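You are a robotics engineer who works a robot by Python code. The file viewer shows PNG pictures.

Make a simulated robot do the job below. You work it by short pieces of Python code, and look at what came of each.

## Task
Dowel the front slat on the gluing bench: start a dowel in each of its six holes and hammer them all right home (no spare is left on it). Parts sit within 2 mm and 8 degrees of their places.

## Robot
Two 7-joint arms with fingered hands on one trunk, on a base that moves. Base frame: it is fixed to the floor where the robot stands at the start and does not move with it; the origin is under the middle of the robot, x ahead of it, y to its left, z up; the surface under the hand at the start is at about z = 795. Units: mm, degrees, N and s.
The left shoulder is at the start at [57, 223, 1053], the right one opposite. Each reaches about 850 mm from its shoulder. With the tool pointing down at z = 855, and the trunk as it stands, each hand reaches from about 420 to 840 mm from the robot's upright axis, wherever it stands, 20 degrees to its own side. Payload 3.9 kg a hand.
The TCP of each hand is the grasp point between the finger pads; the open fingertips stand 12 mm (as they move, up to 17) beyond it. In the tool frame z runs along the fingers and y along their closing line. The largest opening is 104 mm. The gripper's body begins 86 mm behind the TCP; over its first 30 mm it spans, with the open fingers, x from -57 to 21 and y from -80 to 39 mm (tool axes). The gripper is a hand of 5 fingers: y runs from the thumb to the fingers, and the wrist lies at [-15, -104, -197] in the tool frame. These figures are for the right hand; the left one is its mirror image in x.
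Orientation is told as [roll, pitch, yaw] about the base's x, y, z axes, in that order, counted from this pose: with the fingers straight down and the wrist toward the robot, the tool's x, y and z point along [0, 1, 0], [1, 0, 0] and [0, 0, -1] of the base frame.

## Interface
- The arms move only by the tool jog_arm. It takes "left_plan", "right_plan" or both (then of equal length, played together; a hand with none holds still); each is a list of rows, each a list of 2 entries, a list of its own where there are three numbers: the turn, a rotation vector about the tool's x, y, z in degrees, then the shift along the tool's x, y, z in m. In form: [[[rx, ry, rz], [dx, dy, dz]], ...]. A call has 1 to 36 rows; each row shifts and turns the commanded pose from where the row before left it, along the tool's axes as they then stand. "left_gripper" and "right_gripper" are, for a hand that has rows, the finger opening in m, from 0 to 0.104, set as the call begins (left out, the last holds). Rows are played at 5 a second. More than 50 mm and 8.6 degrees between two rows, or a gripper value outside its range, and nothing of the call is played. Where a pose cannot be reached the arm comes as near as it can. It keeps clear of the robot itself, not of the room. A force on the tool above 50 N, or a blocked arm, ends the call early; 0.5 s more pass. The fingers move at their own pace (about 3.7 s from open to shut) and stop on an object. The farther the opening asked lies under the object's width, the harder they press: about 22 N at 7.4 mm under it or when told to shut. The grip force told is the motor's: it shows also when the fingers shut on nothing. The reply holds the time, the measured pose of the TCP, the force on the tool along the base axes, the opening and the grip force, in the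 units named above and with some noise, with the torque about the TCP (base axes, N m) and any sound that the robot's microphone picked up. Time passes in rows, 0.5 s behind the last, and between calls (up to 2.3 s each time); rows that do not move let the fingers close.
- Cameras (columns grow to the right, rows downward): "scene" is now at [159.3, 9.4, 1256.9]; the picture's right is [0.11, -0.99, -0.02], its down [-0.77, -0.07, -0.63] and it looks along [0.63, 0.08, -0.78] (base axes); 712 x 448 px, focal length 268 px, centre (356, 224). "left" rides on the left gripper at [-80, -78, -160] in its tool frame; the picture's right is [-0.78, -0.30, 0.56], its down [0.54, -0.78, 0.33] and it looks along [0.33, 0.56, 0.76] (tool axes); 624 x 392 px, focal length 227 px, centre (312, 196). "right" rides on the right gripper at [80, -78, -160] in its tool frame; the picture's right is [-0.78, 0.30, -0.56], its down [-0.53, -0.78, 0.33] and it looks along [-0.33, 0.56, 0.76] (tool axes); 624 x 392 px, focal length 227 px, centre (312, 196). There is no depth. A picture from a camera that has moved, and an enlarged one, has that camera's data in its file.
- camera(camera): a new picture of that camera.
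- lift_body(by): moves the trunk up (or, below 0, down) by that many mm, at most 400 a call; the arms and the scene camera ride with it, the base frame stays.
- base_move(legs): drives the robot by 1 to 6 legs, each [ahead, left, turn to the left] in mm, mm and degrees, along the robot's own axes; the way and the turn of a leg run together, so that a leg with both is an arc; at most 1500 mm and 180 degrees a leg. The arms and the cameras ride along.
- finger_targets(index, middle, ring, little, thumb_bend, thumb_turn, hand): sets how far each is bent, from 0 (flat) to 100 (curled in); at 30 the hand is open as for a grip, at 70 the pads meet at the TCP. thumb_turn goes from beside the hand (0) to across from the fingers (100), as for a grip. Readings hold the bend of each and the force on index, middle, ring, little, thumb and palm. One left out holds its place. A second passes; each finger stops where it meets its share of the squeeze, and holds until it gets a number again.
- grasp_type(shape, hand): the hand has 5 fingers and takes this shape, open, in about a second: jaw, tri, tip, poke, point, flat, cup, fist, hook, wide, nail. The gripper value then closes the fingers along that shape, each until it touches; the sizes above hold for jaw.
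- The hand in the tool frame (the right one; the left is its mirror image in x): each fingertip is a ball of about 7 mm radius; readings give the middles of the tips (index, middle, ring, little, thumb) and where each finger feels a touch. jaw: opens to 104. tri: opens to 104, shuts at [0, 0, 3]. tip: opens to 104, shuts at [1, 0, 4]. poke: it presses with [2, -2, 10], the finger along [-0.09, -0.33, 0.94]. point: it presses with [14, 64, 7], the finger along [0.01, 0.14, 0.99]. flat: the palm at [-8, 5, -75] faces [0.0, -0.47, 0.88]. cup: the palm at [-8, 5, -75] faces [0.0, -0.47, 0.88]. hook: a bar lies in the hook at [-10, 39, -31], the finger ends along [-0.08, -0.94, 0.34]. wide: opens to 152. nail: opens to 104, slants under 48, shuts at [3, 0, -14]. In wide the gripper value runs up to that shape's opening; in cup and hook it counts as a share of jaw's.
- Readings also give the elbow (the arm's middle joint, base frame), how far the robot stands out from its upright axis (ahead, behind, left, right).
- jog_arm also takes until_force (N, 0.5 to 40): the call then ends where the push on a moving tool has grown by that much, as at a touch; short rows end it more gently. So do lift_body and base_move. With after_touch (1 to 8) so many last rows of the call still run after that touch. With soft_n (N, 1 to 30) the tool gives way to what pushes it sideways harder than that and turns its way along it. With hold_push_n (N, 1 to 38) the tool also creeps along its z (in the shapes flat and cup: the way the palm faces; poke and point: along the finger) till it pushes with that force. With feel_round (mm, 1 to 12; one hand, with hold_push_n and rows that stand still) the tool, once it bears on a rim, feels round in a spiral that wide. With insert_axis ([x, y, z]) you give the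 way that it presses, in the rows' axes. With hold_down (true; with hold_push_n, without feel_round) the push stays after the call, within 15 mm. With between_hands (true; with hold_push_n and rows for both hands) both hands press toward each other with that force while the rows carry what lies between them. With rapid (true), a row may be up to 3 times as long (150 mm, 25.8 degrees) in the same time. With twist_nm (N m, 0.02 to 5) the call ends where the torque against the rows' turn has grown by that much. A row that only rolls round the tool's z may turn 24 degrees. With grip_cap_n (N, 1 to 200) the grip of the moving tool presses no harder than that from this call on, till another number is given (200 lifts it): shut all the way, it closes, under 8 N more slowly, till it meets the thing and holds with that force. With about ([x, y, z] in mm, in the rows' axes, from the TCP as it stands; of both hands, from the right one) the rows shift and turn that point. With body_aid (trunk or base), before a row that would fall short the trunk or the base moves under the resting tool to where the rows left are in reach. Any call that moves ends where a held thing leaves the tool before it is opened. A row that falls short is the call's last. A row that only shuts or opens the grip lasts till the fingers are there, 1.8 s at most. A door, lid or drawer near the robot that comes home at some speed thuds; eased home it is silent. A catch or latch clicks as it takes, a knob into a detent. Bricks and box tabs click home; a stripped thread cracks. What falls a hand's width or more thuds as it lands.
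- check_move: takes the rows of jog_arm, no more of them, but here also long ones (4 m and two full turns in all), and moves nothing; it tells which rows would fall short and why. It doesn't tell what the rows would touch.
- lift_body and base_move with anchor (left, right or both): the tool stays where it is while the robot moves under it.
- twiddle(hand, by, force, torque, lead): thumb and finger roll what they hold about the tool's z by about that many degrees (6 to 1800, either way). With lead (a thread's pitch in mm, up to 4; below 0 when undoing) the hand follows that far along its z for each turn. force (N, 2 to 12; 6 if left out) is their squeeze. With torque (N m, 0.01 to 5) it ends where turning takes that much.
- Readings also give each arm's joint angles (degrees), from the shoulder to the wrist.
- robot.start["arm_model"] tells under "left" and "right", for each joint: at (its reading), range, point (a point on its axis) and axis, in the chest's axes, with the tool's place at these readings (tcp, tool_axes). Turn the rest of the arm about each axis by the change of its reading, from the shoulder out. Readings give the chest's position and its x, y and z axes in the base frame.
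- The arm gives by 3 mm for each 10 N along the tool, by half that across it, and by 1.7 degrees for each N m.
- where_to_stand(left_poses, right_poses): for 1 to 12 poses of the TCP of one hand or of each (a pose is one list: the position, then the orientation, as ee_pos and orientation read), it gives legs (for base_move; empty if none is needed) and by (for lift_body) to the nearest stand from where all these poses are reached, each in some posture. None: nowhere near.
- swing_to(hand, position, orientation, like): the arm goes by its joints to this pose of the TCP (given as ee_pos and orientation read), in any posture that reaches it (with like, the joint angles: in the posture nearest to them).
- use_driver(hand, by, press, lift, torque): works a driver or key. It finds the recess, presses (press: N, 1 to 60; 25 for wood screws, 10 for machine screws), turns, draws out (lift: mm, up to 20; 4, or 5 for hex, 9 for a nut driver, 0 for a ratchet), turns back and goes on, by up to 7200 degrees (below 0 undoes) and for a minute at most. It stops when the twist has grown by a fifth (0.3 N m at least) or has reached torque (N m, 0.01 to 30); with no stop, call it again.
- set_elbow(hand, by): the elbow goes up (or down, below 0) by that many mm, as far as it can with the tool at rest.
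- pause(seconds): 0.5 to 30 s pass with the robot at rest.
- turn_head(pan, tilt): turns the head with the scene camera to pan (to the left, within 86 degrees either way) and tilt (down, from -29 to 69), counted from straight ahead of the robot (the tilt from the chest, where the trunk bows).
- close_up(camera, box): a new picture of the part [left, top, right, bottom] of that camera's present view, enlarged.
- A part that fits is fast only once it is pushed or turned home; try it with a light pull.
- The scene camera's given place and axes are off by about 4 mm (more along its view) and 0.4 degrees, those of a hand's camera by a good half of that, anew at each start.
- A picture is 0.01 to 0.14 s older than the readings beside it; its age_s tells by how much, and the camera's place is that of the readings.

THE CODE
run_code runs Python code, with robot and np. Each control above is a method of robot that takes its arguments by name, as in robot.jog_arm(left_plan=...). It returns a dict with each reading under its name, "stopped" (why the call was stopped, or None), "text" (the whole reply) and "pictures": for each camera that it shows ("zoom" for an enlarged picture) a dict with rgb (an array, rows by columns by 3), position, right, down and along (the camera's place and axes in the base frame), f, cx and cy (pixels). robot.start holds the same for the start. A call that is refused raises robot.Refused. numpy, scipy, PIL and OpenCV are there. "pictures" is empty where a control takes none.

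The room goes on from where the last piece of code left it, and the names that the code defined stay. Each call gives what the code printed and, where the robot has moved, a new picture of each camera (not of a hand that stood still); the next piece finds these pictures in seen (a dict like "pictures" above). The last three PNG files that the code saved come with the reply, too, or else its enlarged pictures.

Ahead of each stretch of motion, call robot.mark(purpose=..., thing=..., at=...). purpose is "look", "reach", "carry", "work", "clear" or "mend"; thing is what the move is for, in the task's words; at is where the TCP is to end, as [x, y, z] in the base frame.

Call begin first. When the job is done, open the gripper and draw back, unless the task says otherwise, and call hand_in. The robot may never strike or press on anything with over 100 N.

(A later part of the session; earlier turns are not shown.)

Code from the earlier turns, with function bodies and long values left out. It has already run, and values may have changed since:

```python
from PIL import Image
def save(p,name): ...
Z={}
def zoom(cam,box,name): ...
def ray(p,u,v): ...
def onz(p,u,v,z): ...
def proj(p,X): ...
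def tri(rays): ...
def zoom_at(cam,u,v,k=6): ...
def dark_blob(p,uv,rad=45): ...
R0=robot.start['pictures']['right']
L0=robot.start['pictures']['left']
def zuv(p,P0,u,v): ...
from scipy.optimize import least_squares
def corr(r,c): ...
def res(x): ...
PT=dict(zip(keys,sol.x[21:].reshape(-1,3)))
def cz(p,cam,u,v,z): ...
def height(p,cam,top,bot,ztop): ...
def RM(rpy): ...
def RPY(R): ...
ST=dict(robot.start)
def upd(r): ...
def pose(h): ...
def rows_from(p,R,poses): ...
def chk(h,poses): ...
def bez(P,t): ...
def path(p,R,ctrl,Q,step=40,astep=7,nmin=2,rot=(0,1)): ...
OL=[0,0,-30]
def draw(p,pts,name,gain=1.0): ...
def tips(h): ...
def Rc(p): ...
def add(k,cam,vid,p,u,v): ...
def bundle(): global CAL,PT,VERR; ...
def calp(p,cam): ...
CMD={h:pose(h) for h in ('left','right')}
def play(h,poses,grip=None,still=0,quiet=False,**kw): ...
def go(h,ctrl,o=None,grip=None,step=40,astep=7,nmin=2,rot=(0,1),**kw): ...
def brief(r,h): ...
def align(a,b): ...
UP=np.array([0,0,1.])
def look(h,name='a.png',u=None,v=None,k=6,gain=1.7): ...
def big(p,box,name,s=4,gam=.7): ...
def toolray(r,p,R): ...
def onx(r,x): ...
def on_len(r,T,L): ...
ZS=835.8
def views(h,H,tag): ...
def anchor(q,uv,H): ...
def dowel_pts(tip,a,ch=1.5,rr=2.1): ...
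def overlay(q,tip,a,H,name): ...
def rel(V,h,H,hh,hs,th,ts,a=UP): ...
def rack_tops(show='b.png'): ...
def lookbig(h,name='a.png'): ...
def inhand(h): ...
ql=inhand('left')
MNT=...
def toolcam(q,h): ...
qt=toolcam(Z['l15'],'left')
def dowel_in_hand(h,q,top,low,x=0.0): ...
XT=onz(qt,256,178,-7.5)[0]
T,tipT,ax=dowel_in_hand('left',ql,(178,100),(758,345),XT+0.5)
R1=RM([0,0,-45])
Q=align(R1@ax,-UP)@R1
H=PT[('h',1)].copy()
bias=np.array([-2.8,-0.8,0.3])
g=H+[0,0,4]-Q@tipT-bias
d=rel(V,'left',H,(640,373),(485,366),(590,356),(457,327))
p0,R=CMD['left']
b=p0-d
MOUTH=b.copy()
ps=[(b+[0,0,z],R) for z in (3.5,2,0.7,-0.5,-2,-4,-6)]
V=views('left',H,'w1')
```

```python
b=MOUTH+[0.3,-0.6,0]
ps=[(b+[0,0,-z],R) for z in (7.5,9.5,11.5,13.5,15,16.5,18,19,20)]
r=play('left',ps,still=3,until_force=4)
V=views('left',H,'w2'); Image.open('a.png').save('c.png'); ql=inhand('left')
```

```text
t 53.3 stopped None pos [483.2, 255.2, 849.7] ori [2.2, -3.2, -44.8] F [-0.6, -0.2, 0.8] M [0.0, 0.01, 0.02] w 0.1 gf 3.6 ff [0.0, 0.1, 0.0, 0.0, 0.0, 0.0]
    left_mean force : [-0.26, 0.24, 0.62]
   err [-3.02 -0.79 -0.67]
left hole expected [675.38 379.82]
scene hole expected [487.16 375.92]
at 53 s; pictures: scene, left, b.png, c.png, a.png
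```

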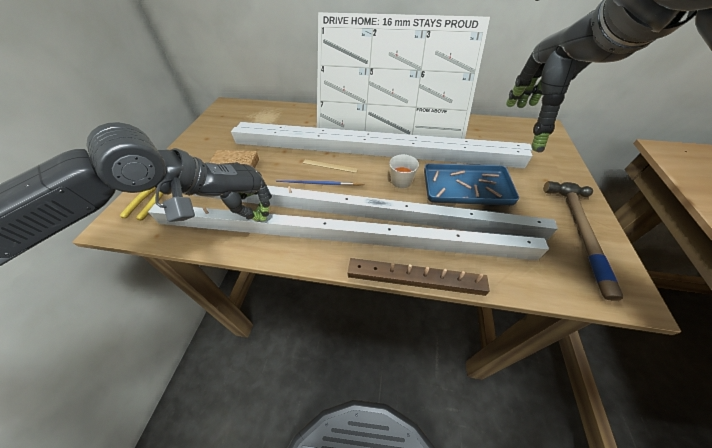

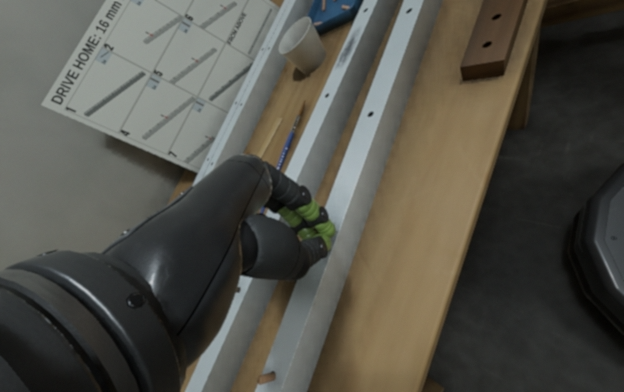

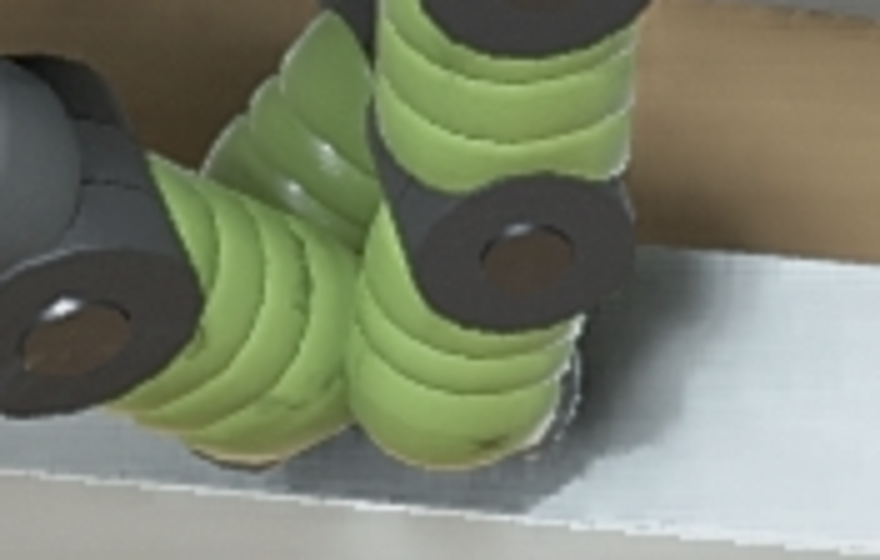

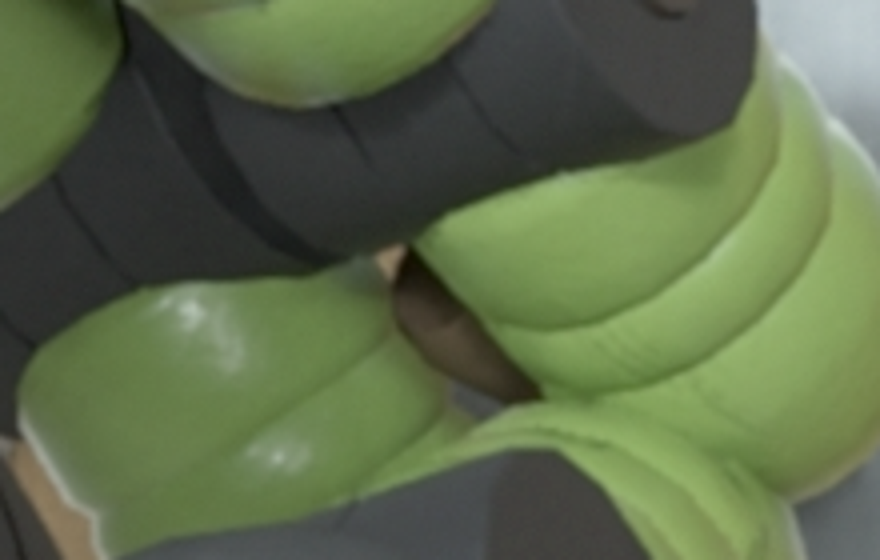

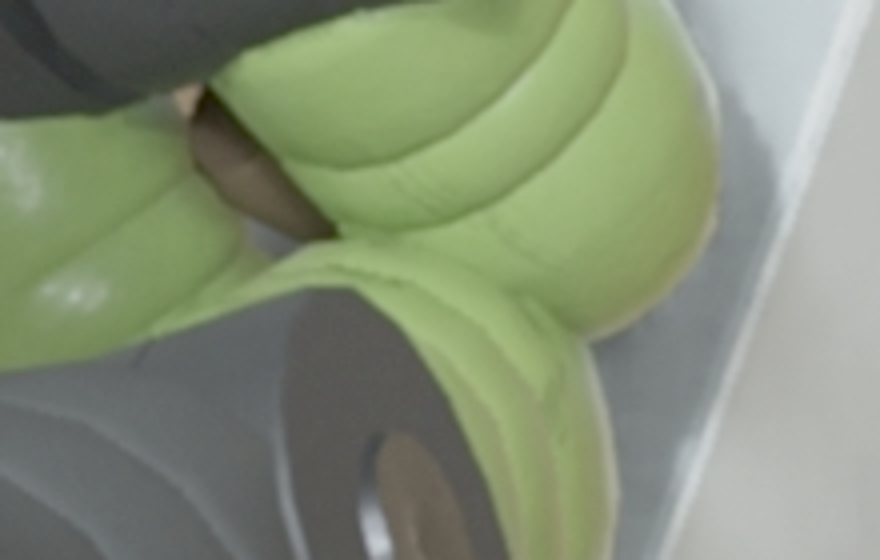

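```python
p0,R=CMD['left']
robot.mark(purpose='clear',thing='dowel',at=[483,255,885])
ps=[(p0,R)]*3+path(p0,R,[p0+[0,0,36]],R,step=18)
r=play('left',ps,grip=20)
V=views('left',H,'w3')
def proud(q,hole,top):
    Hh=onz(q,*hole,ZS); X,e=tri([(Hh,UP),ray(q,*top)]); return Hh,round(float(X[2]-ZS),2),round(2*e[0],2)
q=calp(Z['ref'],'left'); print('ref',proud(q,(242+535/6,146+397/6),(242+345/6,146+97/6)))
q=calp(Z['refs'],'scene'); print('ref',proud(q,(156+146/3,160+153/3),(156+101/3,160+58/3)),proud(q,(156+1080/3,160+267/3),(156+1053/3,160+170/3)))
```

```text
t 55.6 stopped None pos [483.5, 256.6, 887.0] ori [2.2, -3.2, -44.8] F [0.1, -0.4, 0.0] M [0.01, 0.0, 0.01] w 20.3 gf 0.0 ff [0.0, 0.1, 0.0, 0.1, 0.0, 0.0]
   err [-2.72  0.61  0.63]
left hole expected [622.5  358.52]
scene hole expected [487.03 380.58]
ref (array([565.46, 215.85, 835.8 ]), 15.51, 0.36)
ref (array([576.94, 339.16, 835.8 ]), 15.89, 0.12) (array([567.9 , 215.26, 835.8 ]), 16.21, 0.11)
at 56 s; pictures: scene, left, a.png, b.png
```

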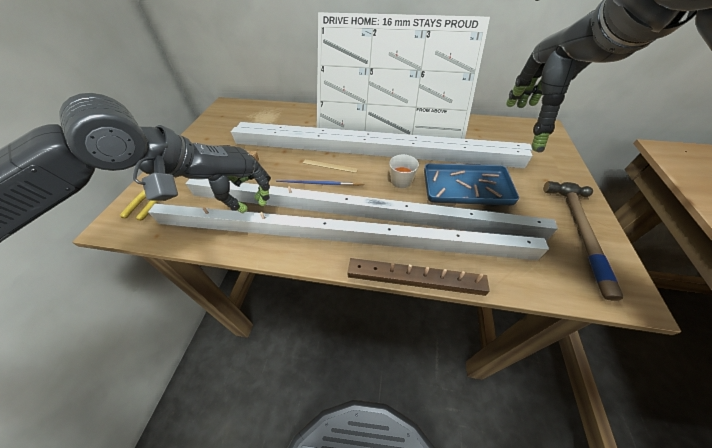

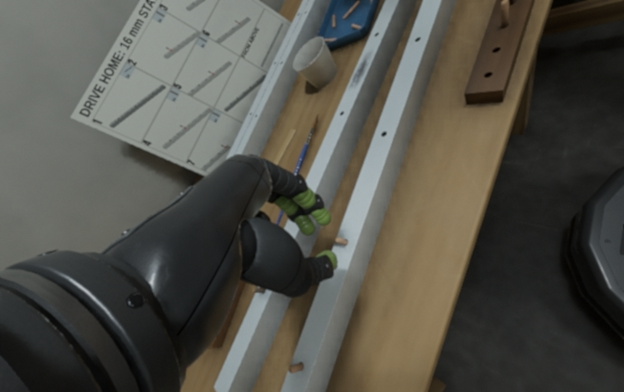

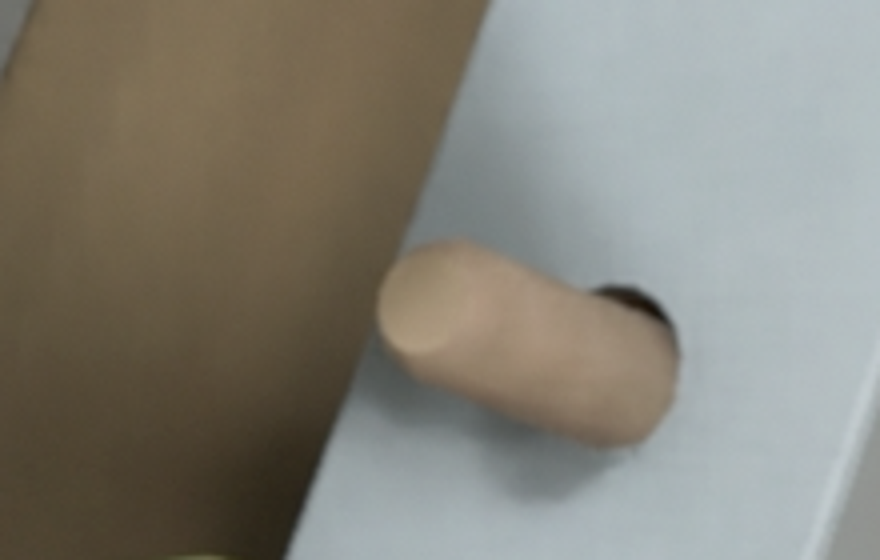

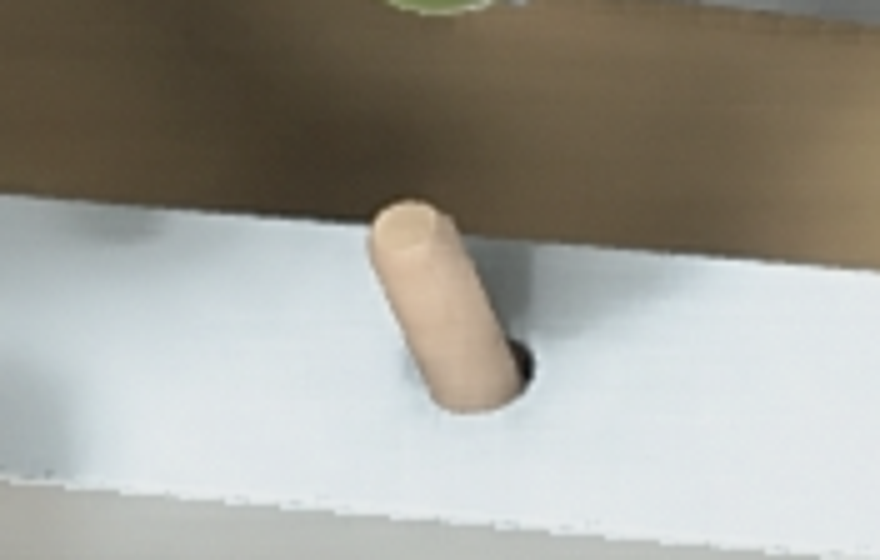

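```python
d=rel(V,'left',H,(614,364),(485,375),(426,298),(407,227),a=-UP)
z=zoom_at('right',262,210,k=5); q=calp(z,'right'); draw(z,[],'c.png'); Z['tray']=q
```

```text
tip-hole [-0.57  0.47 15.95] [0.02950977092667821, 0.029509770926570447] angle 26.244120314517062 hole by hand [489.33 250.08 835.8 ] by scene [489.48 250.04 835.8 ]
at 56 s; pictures: a.png, b.png, c.png
```

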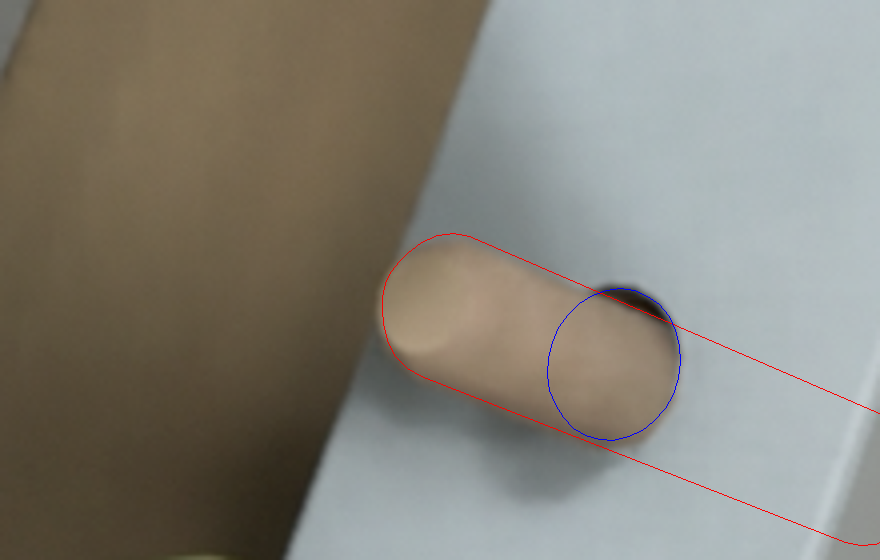

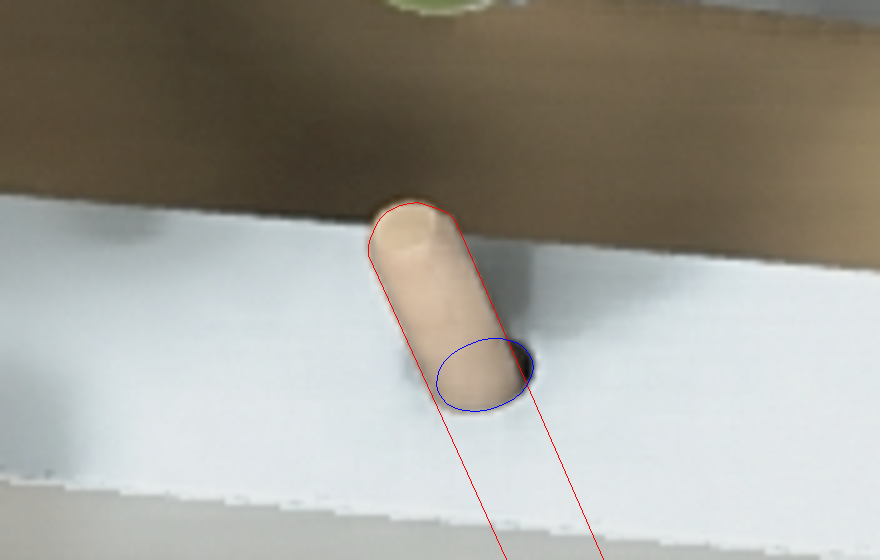

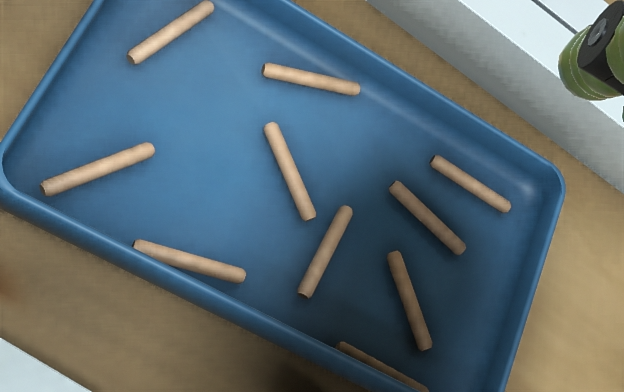

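```python
biasR=np.array([-1.5,-0.5,-0.5])
D=np.array([405.6,-14.6,840.6]); Q=RM(OL); g=D-Q@np.array([0.3,4.5,-8.3])
robot.mark(purpose='reach',thing='dowel',at=[float(x) for x in g])
g=g-biasR; p0=CMD['left'][0]
print(chk('left',[(g+[0,0,50],Q),(g,Q)])[:80])
r=go('left',[p0+[-25,-50,12],g+[0,15,70],g+[0,0,45],g],Q,still=1)
def lookbig(h,name='a.png'):
    z=zoom_at(h,322 if h=='left' else 302,228,k=6); q=toolcam(z,h); t=ST[h+'_fingertips']; draw(q,[t[0],t[1],t[4],[0,4.5,-8.3],[0,4.5,17.7]],name,1.5 if h=='left' else 1.1); return q
ql=lookbig('left'); Z['l12']=zoom_at('left',400,125,k=4); draw(Z['l12'],[],'b.png',1.4)
```

```text
every row is in reach
left fingertips at the last pose, as now bent (base frame)
t 59.0 stopped None pos [399.5, -13.2, 833.2] ori [0.3, -0.1, -30.0] F [-0.1, -0.1, 0.3] M [-0.03, 0.0, 0.02] w 20.2 gf 0.0 ff [0.0, 0.0, 0.0, 0.0, 0.1, 0.1]
   err [-3.55 -1.09  0.4 ]
at 59 s; pictures: scene, left, a.png, b.png
```

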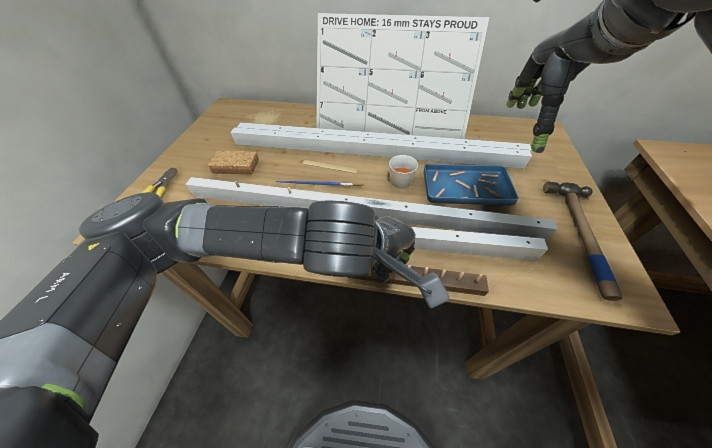

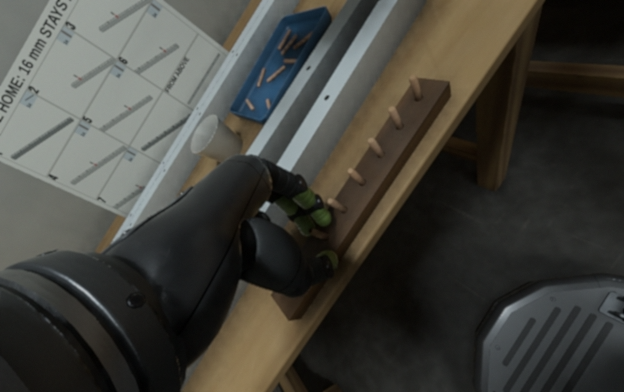

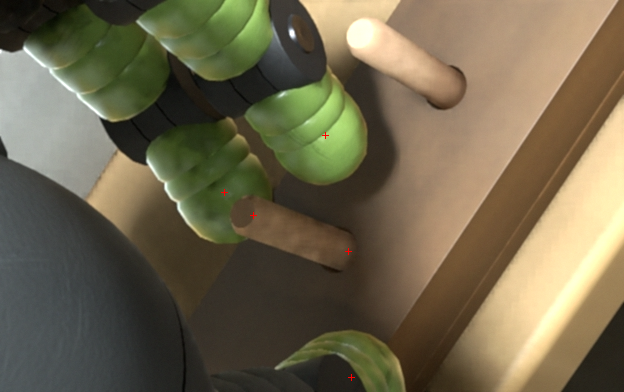

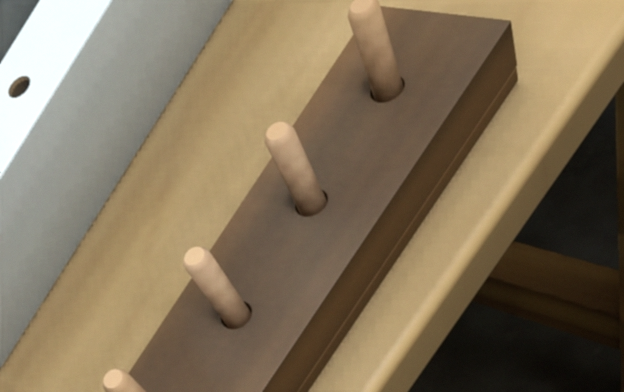

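```python
def bypitch(q,uv,others):
    def f(z):
        A=onz(q,*uv,z[0]); return [np.linalg.norm(onz(qq,*w,z[0])-A)-30*n for qq,w,n in others]
    s=least_squares(f,[-8.]); A=onz(q,*uv,s.x[0]); print('dowel top in tool',A,s.fun); return A
q7=toolcam(Z['l12'],'left')
A=bypitch(ql,(242,213),[(ql,(361,34),1),(q7,(115,379),2),(q7,(196,256),3),(q7,(279,131),4)])
p,R=CMD['left']; dlt=np.clip(A-np.array([0.2,4.7,-8.8]),-2.5,2.5); print(dlt)
r=play('left',[(p+R@dlt,R)],grip=0,still=5,grip_cap_n=5)
print(r['left_fingertips'])
ql=inhand('left')
```

```text
dowel top in tool [ 1.67  5.93 -8.11] [-0.06  0.03 -0.04  0.03]
[1.47 1.23 0.69]
t 60.6 stopped None pos [402.3, -12.3, 831.7] ori [0.3, -0.1, -30.0] F [0.3, 0.3, 0.2] M [0.03, -0.02, -0.01] w 0.0 gf 4.1 ff [0.4, 0.0, 0.1, 0.0, 0.0, 0.0]
    left_mean force : [-0.08, 0.15, 0.0]
    left_touch : [[-2.6, 7.3, -8.1], None, None, None, None]
   err [-2.55 -0.85 -0.41]
[[-7.9, 0.7, 3.0], [9.5, 1.3, 3.4], [25.3, -7.0, -59.2], [36.7, -8.5, -64.6], [-0.9, -3.9, 1.2]]
at 61 s; pictures: scene, left, a.png
```

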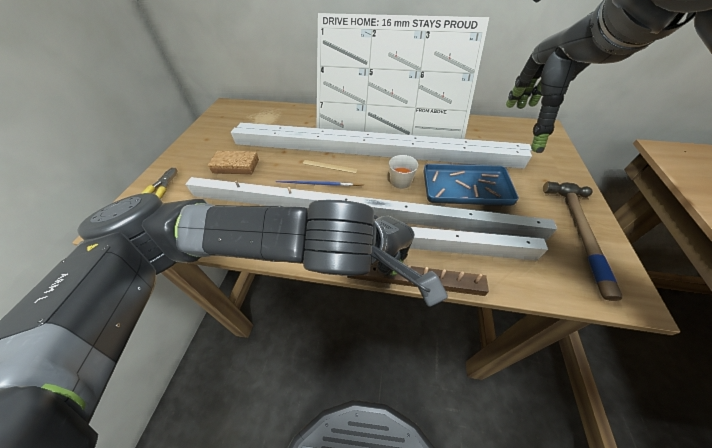

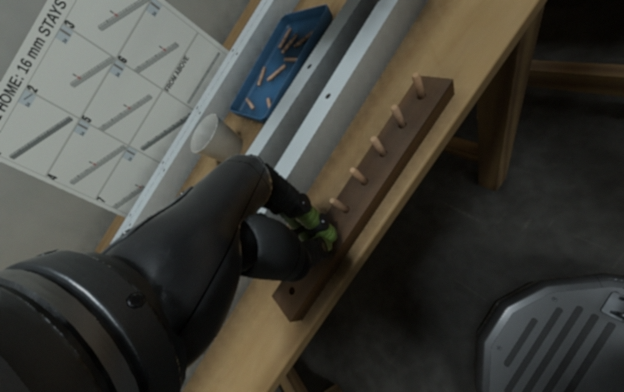

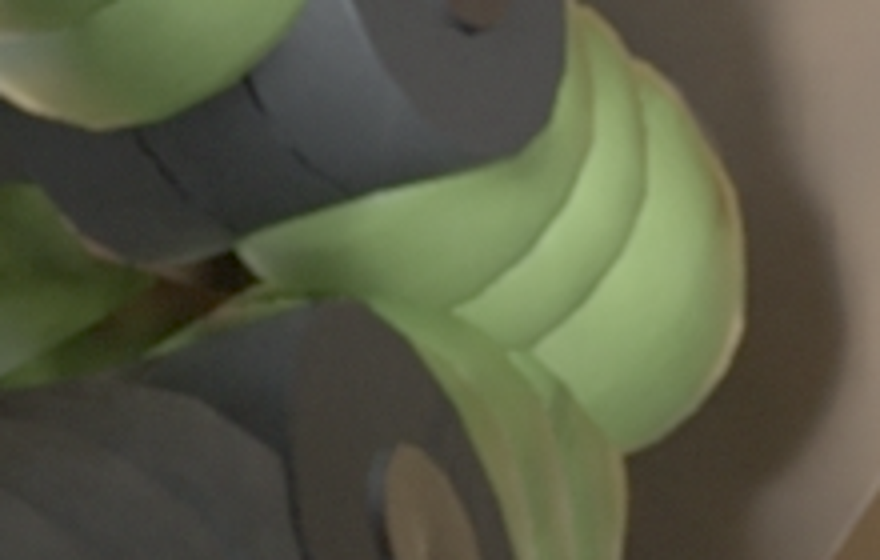

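```python
p,R=CMD['left']
robot.mark(purpose='carry',thing='dowel',at=[484,128,872])
r=go('left',[p+[0,0,9]],step=6)
print(r['left_fingertips'])
ql=inhand('left')
```

```text
t 61.8 stopped None pos [403.4, -11.5, 839.4] ori [0.3, -0.1, -30.0] F [0.0, 0.2, 0.3] M [0.01, -0.02, -0.01] w 0.0 gf 2.9 ff [0.3, 0.0, 0.0, 0.0, 0.0, 0.1]
   err [-1.45 -0.05 -1.71]
[[-9.2, 2.1, 3.9], [8.7, 2.8, 2.5], [25.3, -6.6, -58.0], [37.1, -7.0, -65.2], [-0.3, -5.2, 2.8]]
at 62 s; pictures: scene, left, a.png
```

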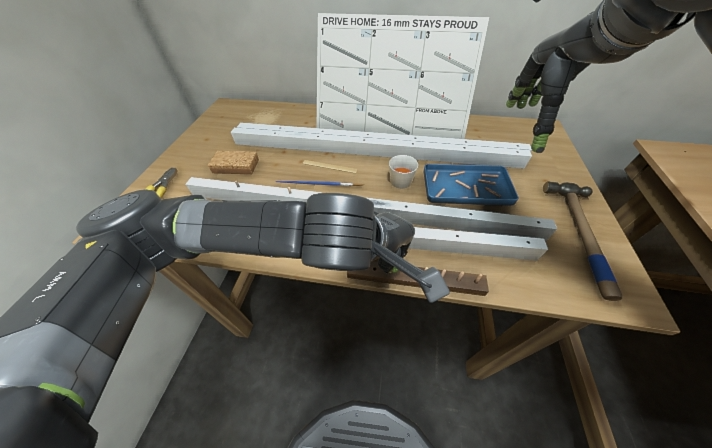

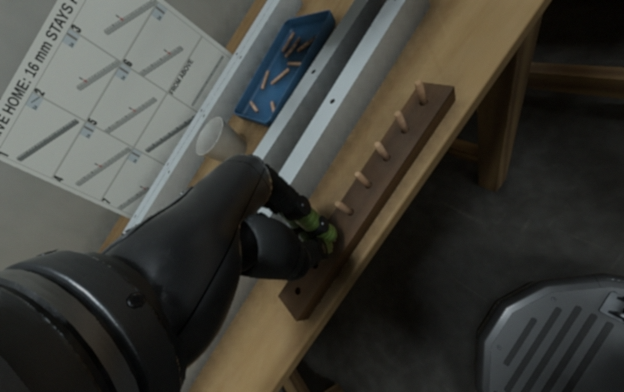

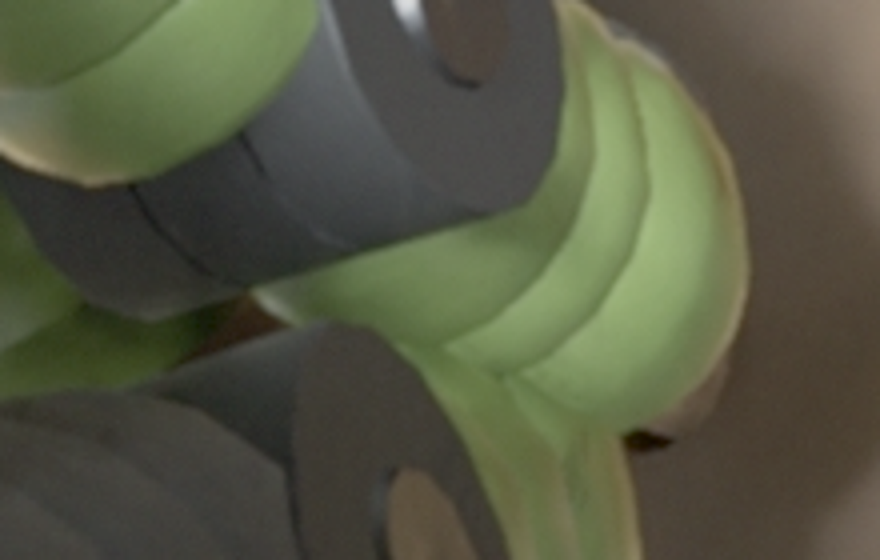

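```python
p,R=CMD['left']
r=go('left',[p+[0,0,12],p+[1,3,22]],step=10)
print(r['left_fingertips'])
ql=inhand('left')
S=robot.camera(camera='scene')['pictures']['scene']; pp,R=pose('left')
z=zoom_at('scene',*proj(S,pp+R@[0,5,25])); draw(calp(z,'scene'),[pp+R@[0,6,-8],pp+R@[0,6,32]],'b.png',1.3)
```

```text
t 64.5 stopped None pos [404.1, -8.6, 862.8] ori [0.3, -0.1, -30.0] F [-0.3, -0.2, 0.3] M [-0.03, -0.04, -0.03] w 0.0 gf 3.4 ff [0.0, 0.0, 0.0, 0.0, 0.0, 0.0]
   err [-1.75 -0.15 -0.31]
[[-9.3, 0.9, 4.6], [9.9, 2.3, 3.3], [24.9, -6.4, -60.9], [35.4, -7.2, -67.1], [-0.1, -5.8, 1.3]]
at 64 s; pictures: scene, left, a.png, b.png
```

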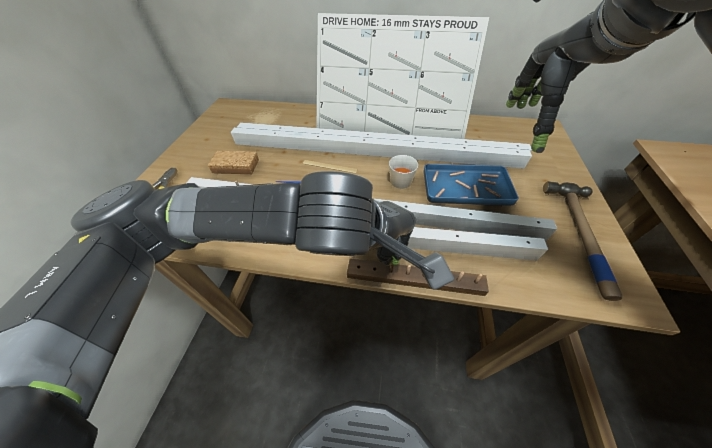

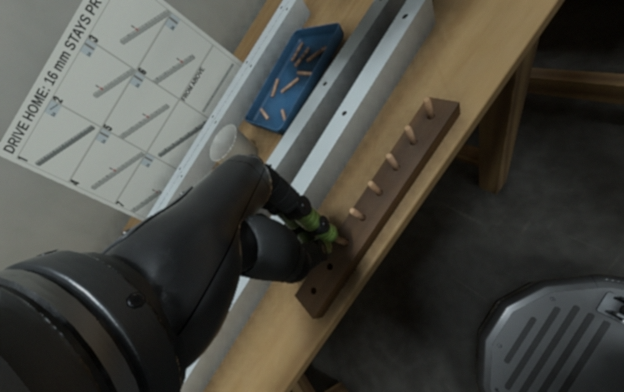

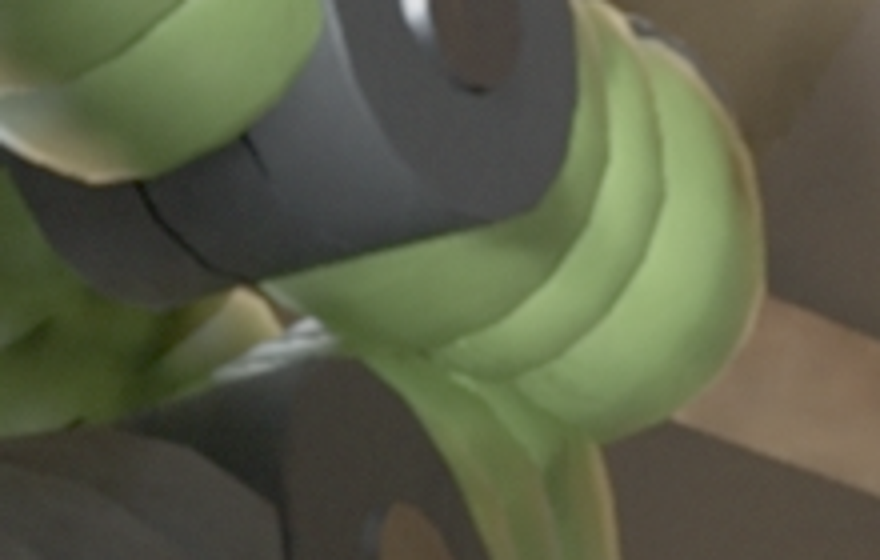

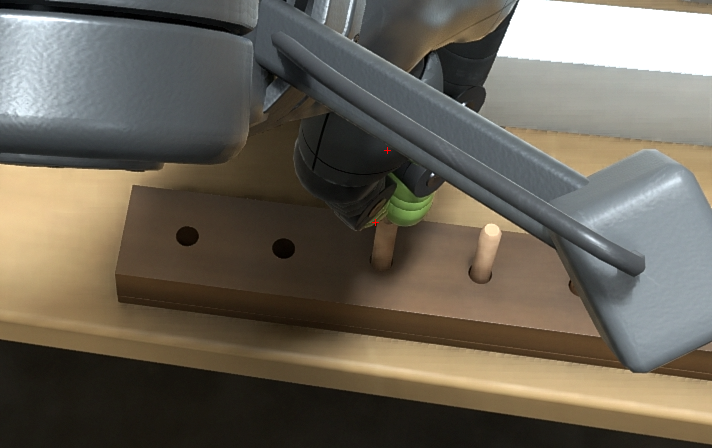

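```python
p,R=CMD['left']; g=p-[1,3,31.5]
robot.mark(purpose='mend',thing='dowel',at=[float(x) for x in g+biasR])
r=go('left',[g+[0,0,22],g],grip=18,nmin=6,still=1)
ql=lookbig('left'); Z['l12']=zoom_at('left',400,125,k=4); draw(Z['l12'],[],'b.png',1.4); print(r['left_fingertips'])
```

```text
t 66.2 stopped None pos [403.0, -10.7, 830.5] ori [0.3, -0.1, -30.0] F [-0.2, 0.2, 0.5] M [-0.02, 0.0, 0.02] w 17.8 gf 0.2 ff [0.0, 0.0, 0.0, 0.1, 0.0, 0.0]
   err [-1.85  0.75 -1.11]
[[-8.7, 16.1, 4.1], [8.6, 16.5, 3.8], [25.5, -6.9, -55.8], [37.1, -7.3, -62.0], [-0.9, -17.9, 2.7]]
at 66 s; pictures: scene, left, a.png, b.png
```

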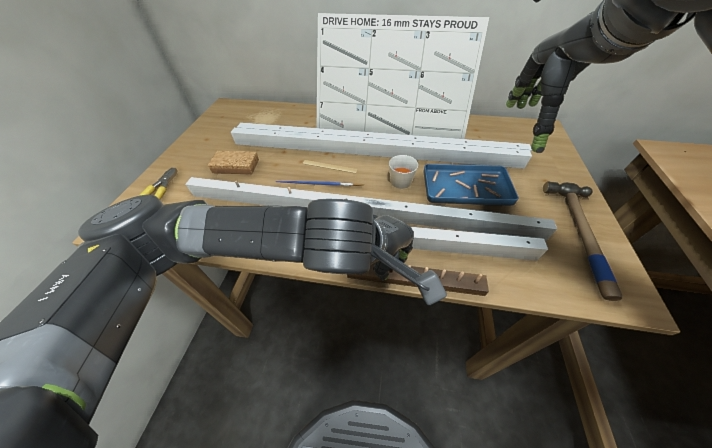

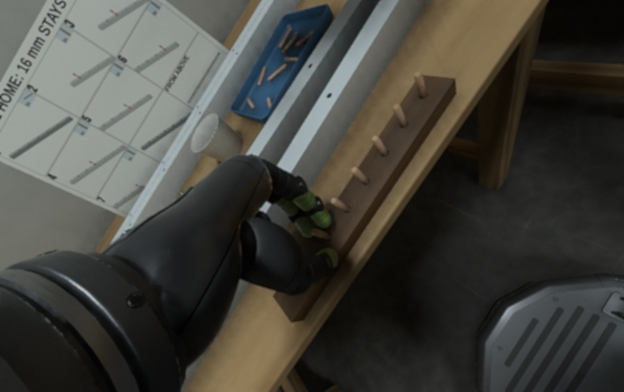

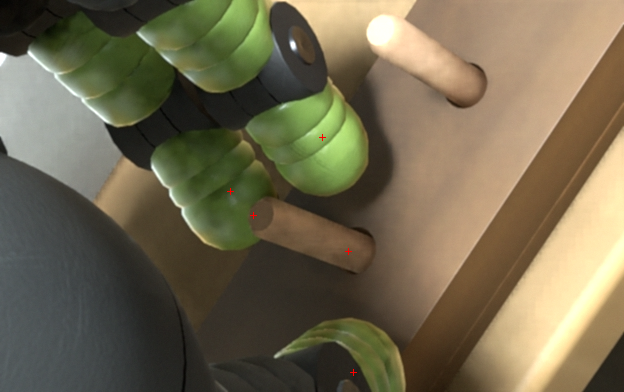

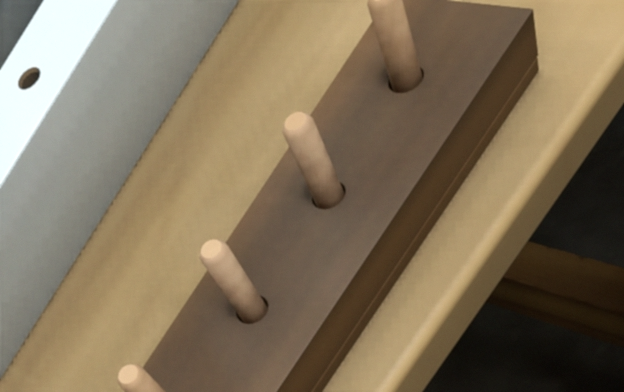

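```python
q7=toolcam(Z['l12'],'left')
A3=bypitch(ql,(381,30),[(q7,(130,375),1),(q7,(212,249),2),(q7,(297,122),3)]); A=onz(ql,261,214,A3[2]); print(A)
p,R=CMD['left']; dlt=np.clip(A-np.array([0.0,3.8,A[2]]),-2.5,2.5); print(dlt)
r=play('left',[(p+R@dlt,R)],grip=0,still=6,grip_cap_n=2)
print(r['left_fingertips'])
ql=inhand('left')
```

```text
dowel top in tool [-28.21  17.71  -9.41] [-0.05 -0.02  0.03]
[-1.73  3.55 -9.41]
[-1.73 -0.25  0.  ]
t 68.0 stopped None pos [402.8, -12.7, 830.8] ori [0.3, -0.1, -30.0] F [0.1, -0.6, 0.3] M [0.01, 0.0, -0.01] w 0.0 gf 1.3 ff [1.6, 1.8, 0.1, 0.1, 0.7, 0.0]
    left_mean force : [-0.01, 0.03, 0.13]
    left_touch : [[-3.1, 4.3, 1.5], [3.1, 4.2, 2.1], None, None, [0.2, 1.2, 1.7]]
   err [-0.97  0.13 -0.81]
[[-8.7, 1.9, 3.0], [8.5, 2.1, 3.5], [25.0, -6.9, -57.7], [35.8, -6.8, -65.3], [-1.3, -5.9, 2.5]]
at 68 s; pictures: scene, left, a.png
```

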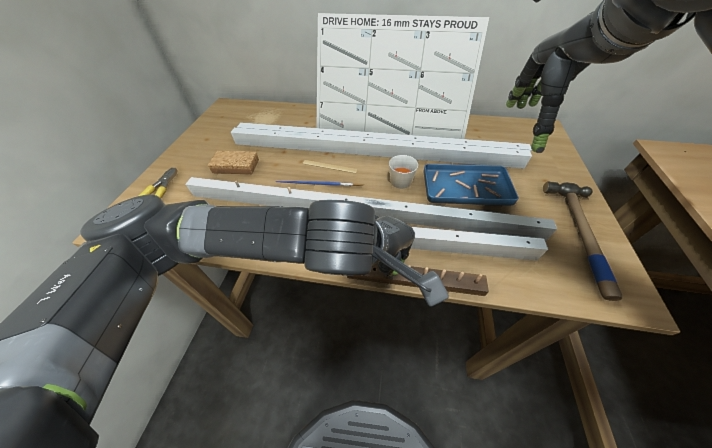

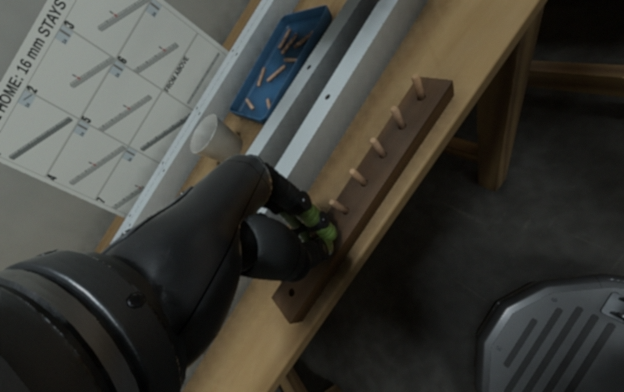

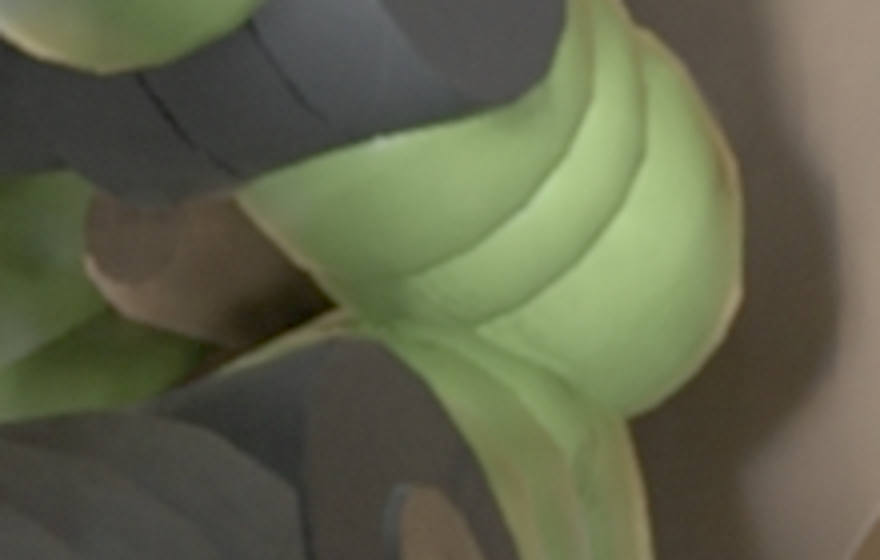

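```python
p,R=CMD['left']
robot.mark(purpose='carry',thing='dowel',at=[484,126,870])
r=go('left',[p+[0,0,24],p+[4,7,42]],step=14)
print(r['left_fingertips'])
ql=inhand('left')
```

```text
t 69.4 stopped None pos [405.8, -6.0, 872.5] ori [0.2, 0.0, -29.9] F [-0.3, 1.3, 0.1] M [0.02, -0.01, 0.01] w 0.0 gf 1.9 ff [1.6, 1.7, 0.0, 0.1, 0.7, 0.0]
    left_touch : [[-3.2, 4.0, 2.2], [3.1, 4.4, 0.9], None, None, [-0.1, 0.7, 1.7]]
   err [-1.97 -0.17 -1.11]
[[-8.7, 1.9, 3.0], [8.9, 1.5, 3.3], [24.6, -7.0, -58.2], [35.8, -6.8, -65.3], [-1.3, -5.9, 2.5]]
at 69 s; pictures: scene, left, a.png
```

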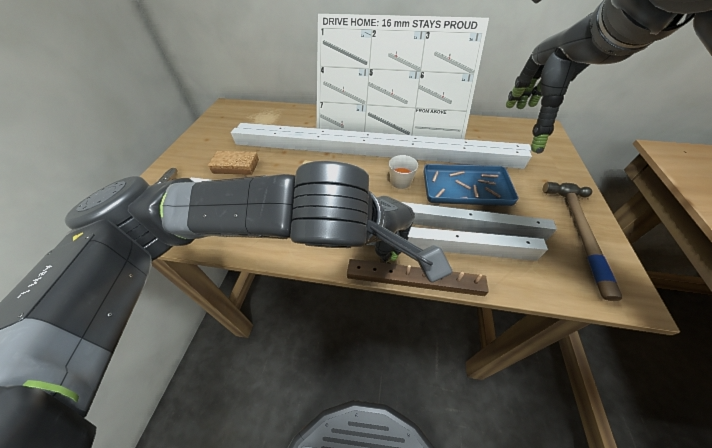

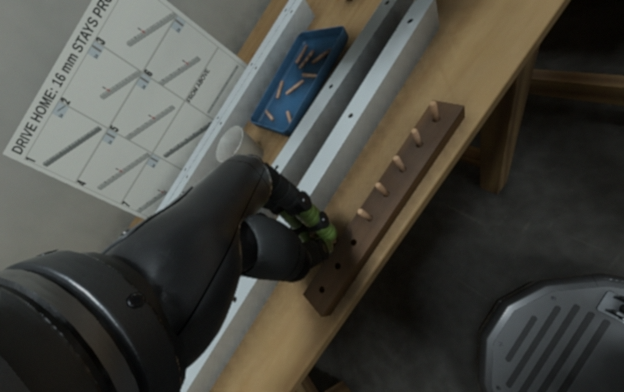

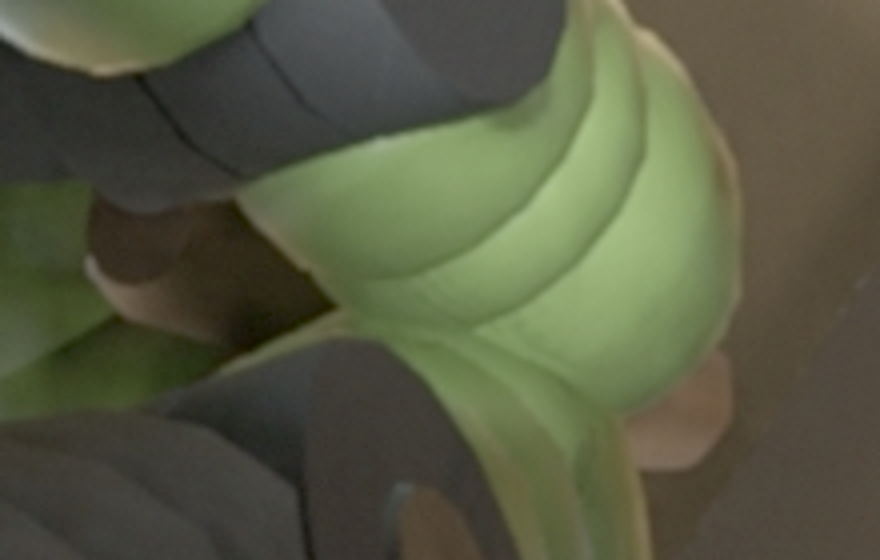

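```python
T,tipT,ax=dowel_in_hand('left',ql,(138,224),(688,402),0.1)
R1=RM([0,0,-60]); Q=align(R1@ax,-UP)@R1; H=PT[('h',2)].copy(); H[2]=ZS
bias=np.array([-3.2,-0.3,0.6])
g=H+[0,0,3.5]-Q@tipT-bias; print(g,RPY(Q))
p0=CMD['left'][0]
r=go('left',[p0+[20,25,25],g+[-5,-15,35],g+[0,0,18],g],Q,step=35,still=1)
V=views('left',H,'x0')
```

```text
top [  0.1    2.47 -10.26] tip [ 0.14  3.78 29.72] ax [0.   0.03 1.  ] 1.8877213567825566
[488.46 125.5  868.53] [ -0.05   1.89 -60.  ]
t 71.3 stopped None pos [485.7, 124.6, 869.5] ori [-0.2, 1.8, -59.4] F [0.0, -0.2, 0.1] M [0.03, -0.02, 0.02] w 0.0 gf 1.7 ff [1.5, 1.6, 0.0, 0.0, 0.8, 0.0]
    left_touch : [[-2.9, 3.3, 1.6], [2.5, 3.3, 1.0], None, None, [0.2, 1.5, 2.1]]
   err [-2.76 -0.9   0.97]
left hole expected [628.63 343.81]
scene hole expected [456.64 375.29]
at 71 s; pictures: scene, left, c.png, a.png, b.png
```

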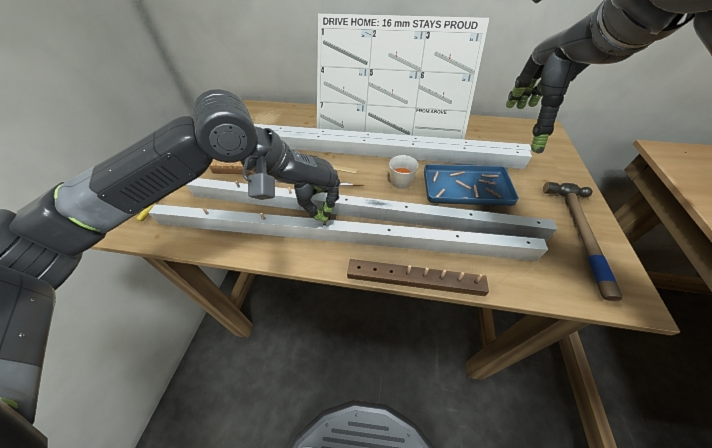

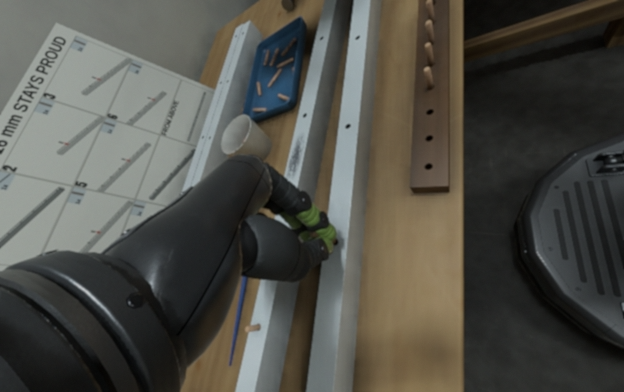

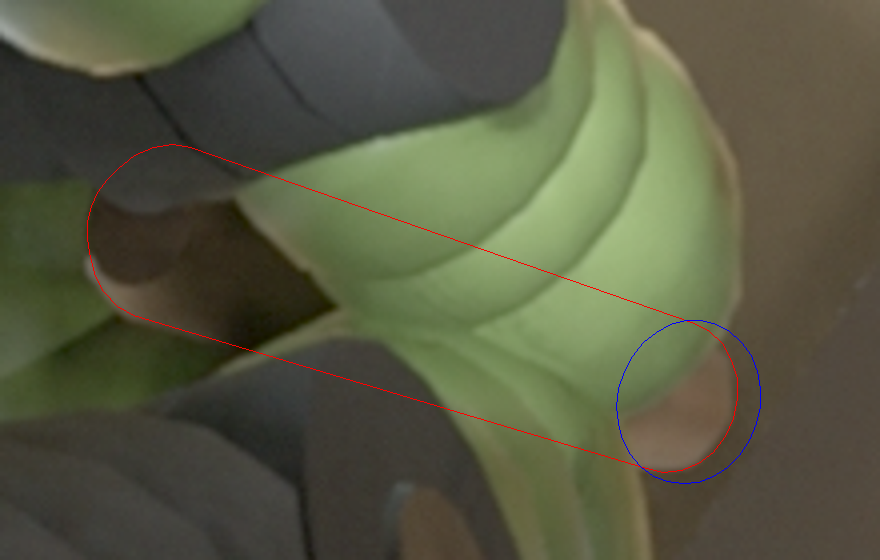

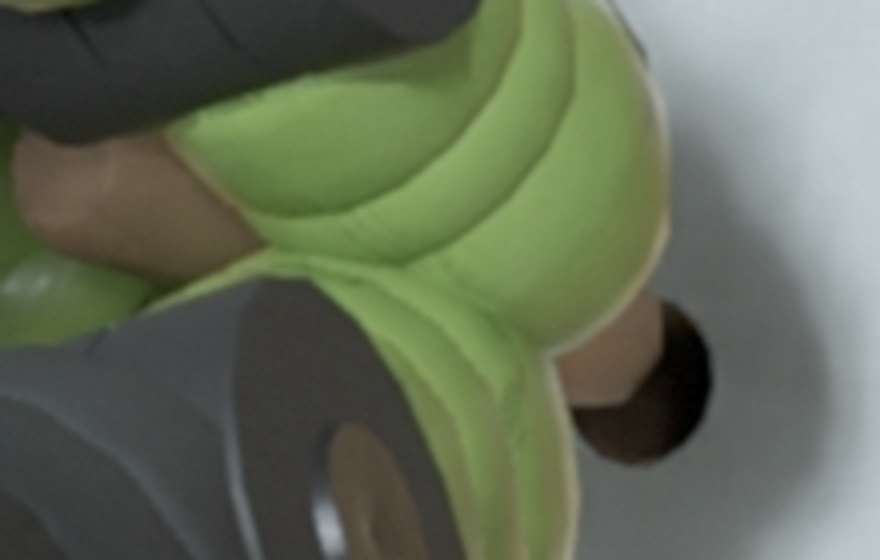

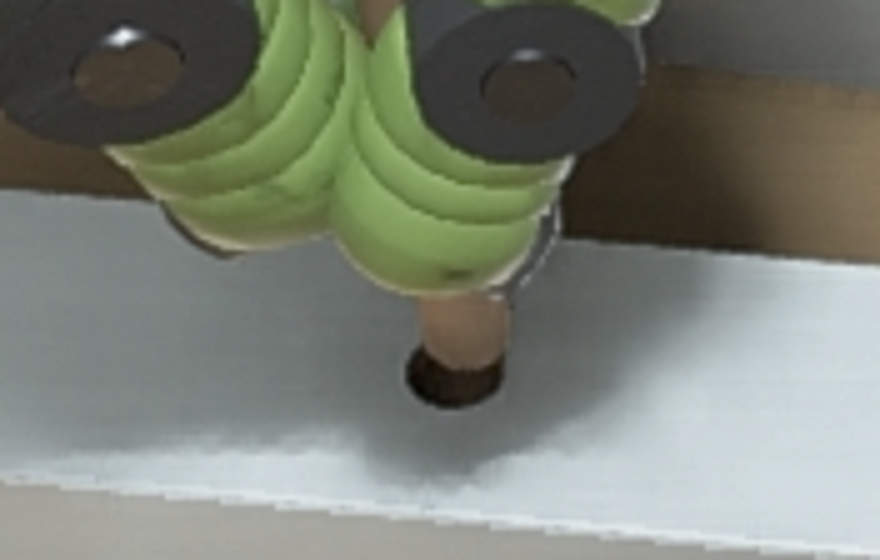

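```python
d=rel(V,'left',H,(641,382),(454,371),(616,338),(467,345))
```

```text
tip-hole [-0.45 -1.3   3.36] [0.07366188285330925, 0.07366188285319861] angle 20.328238193136123 hole by hand [486.06 124.31 835.8 ] by scene [487.15 123.07 835.8 ]
at 71 s; pictures: a.png, b.png
```

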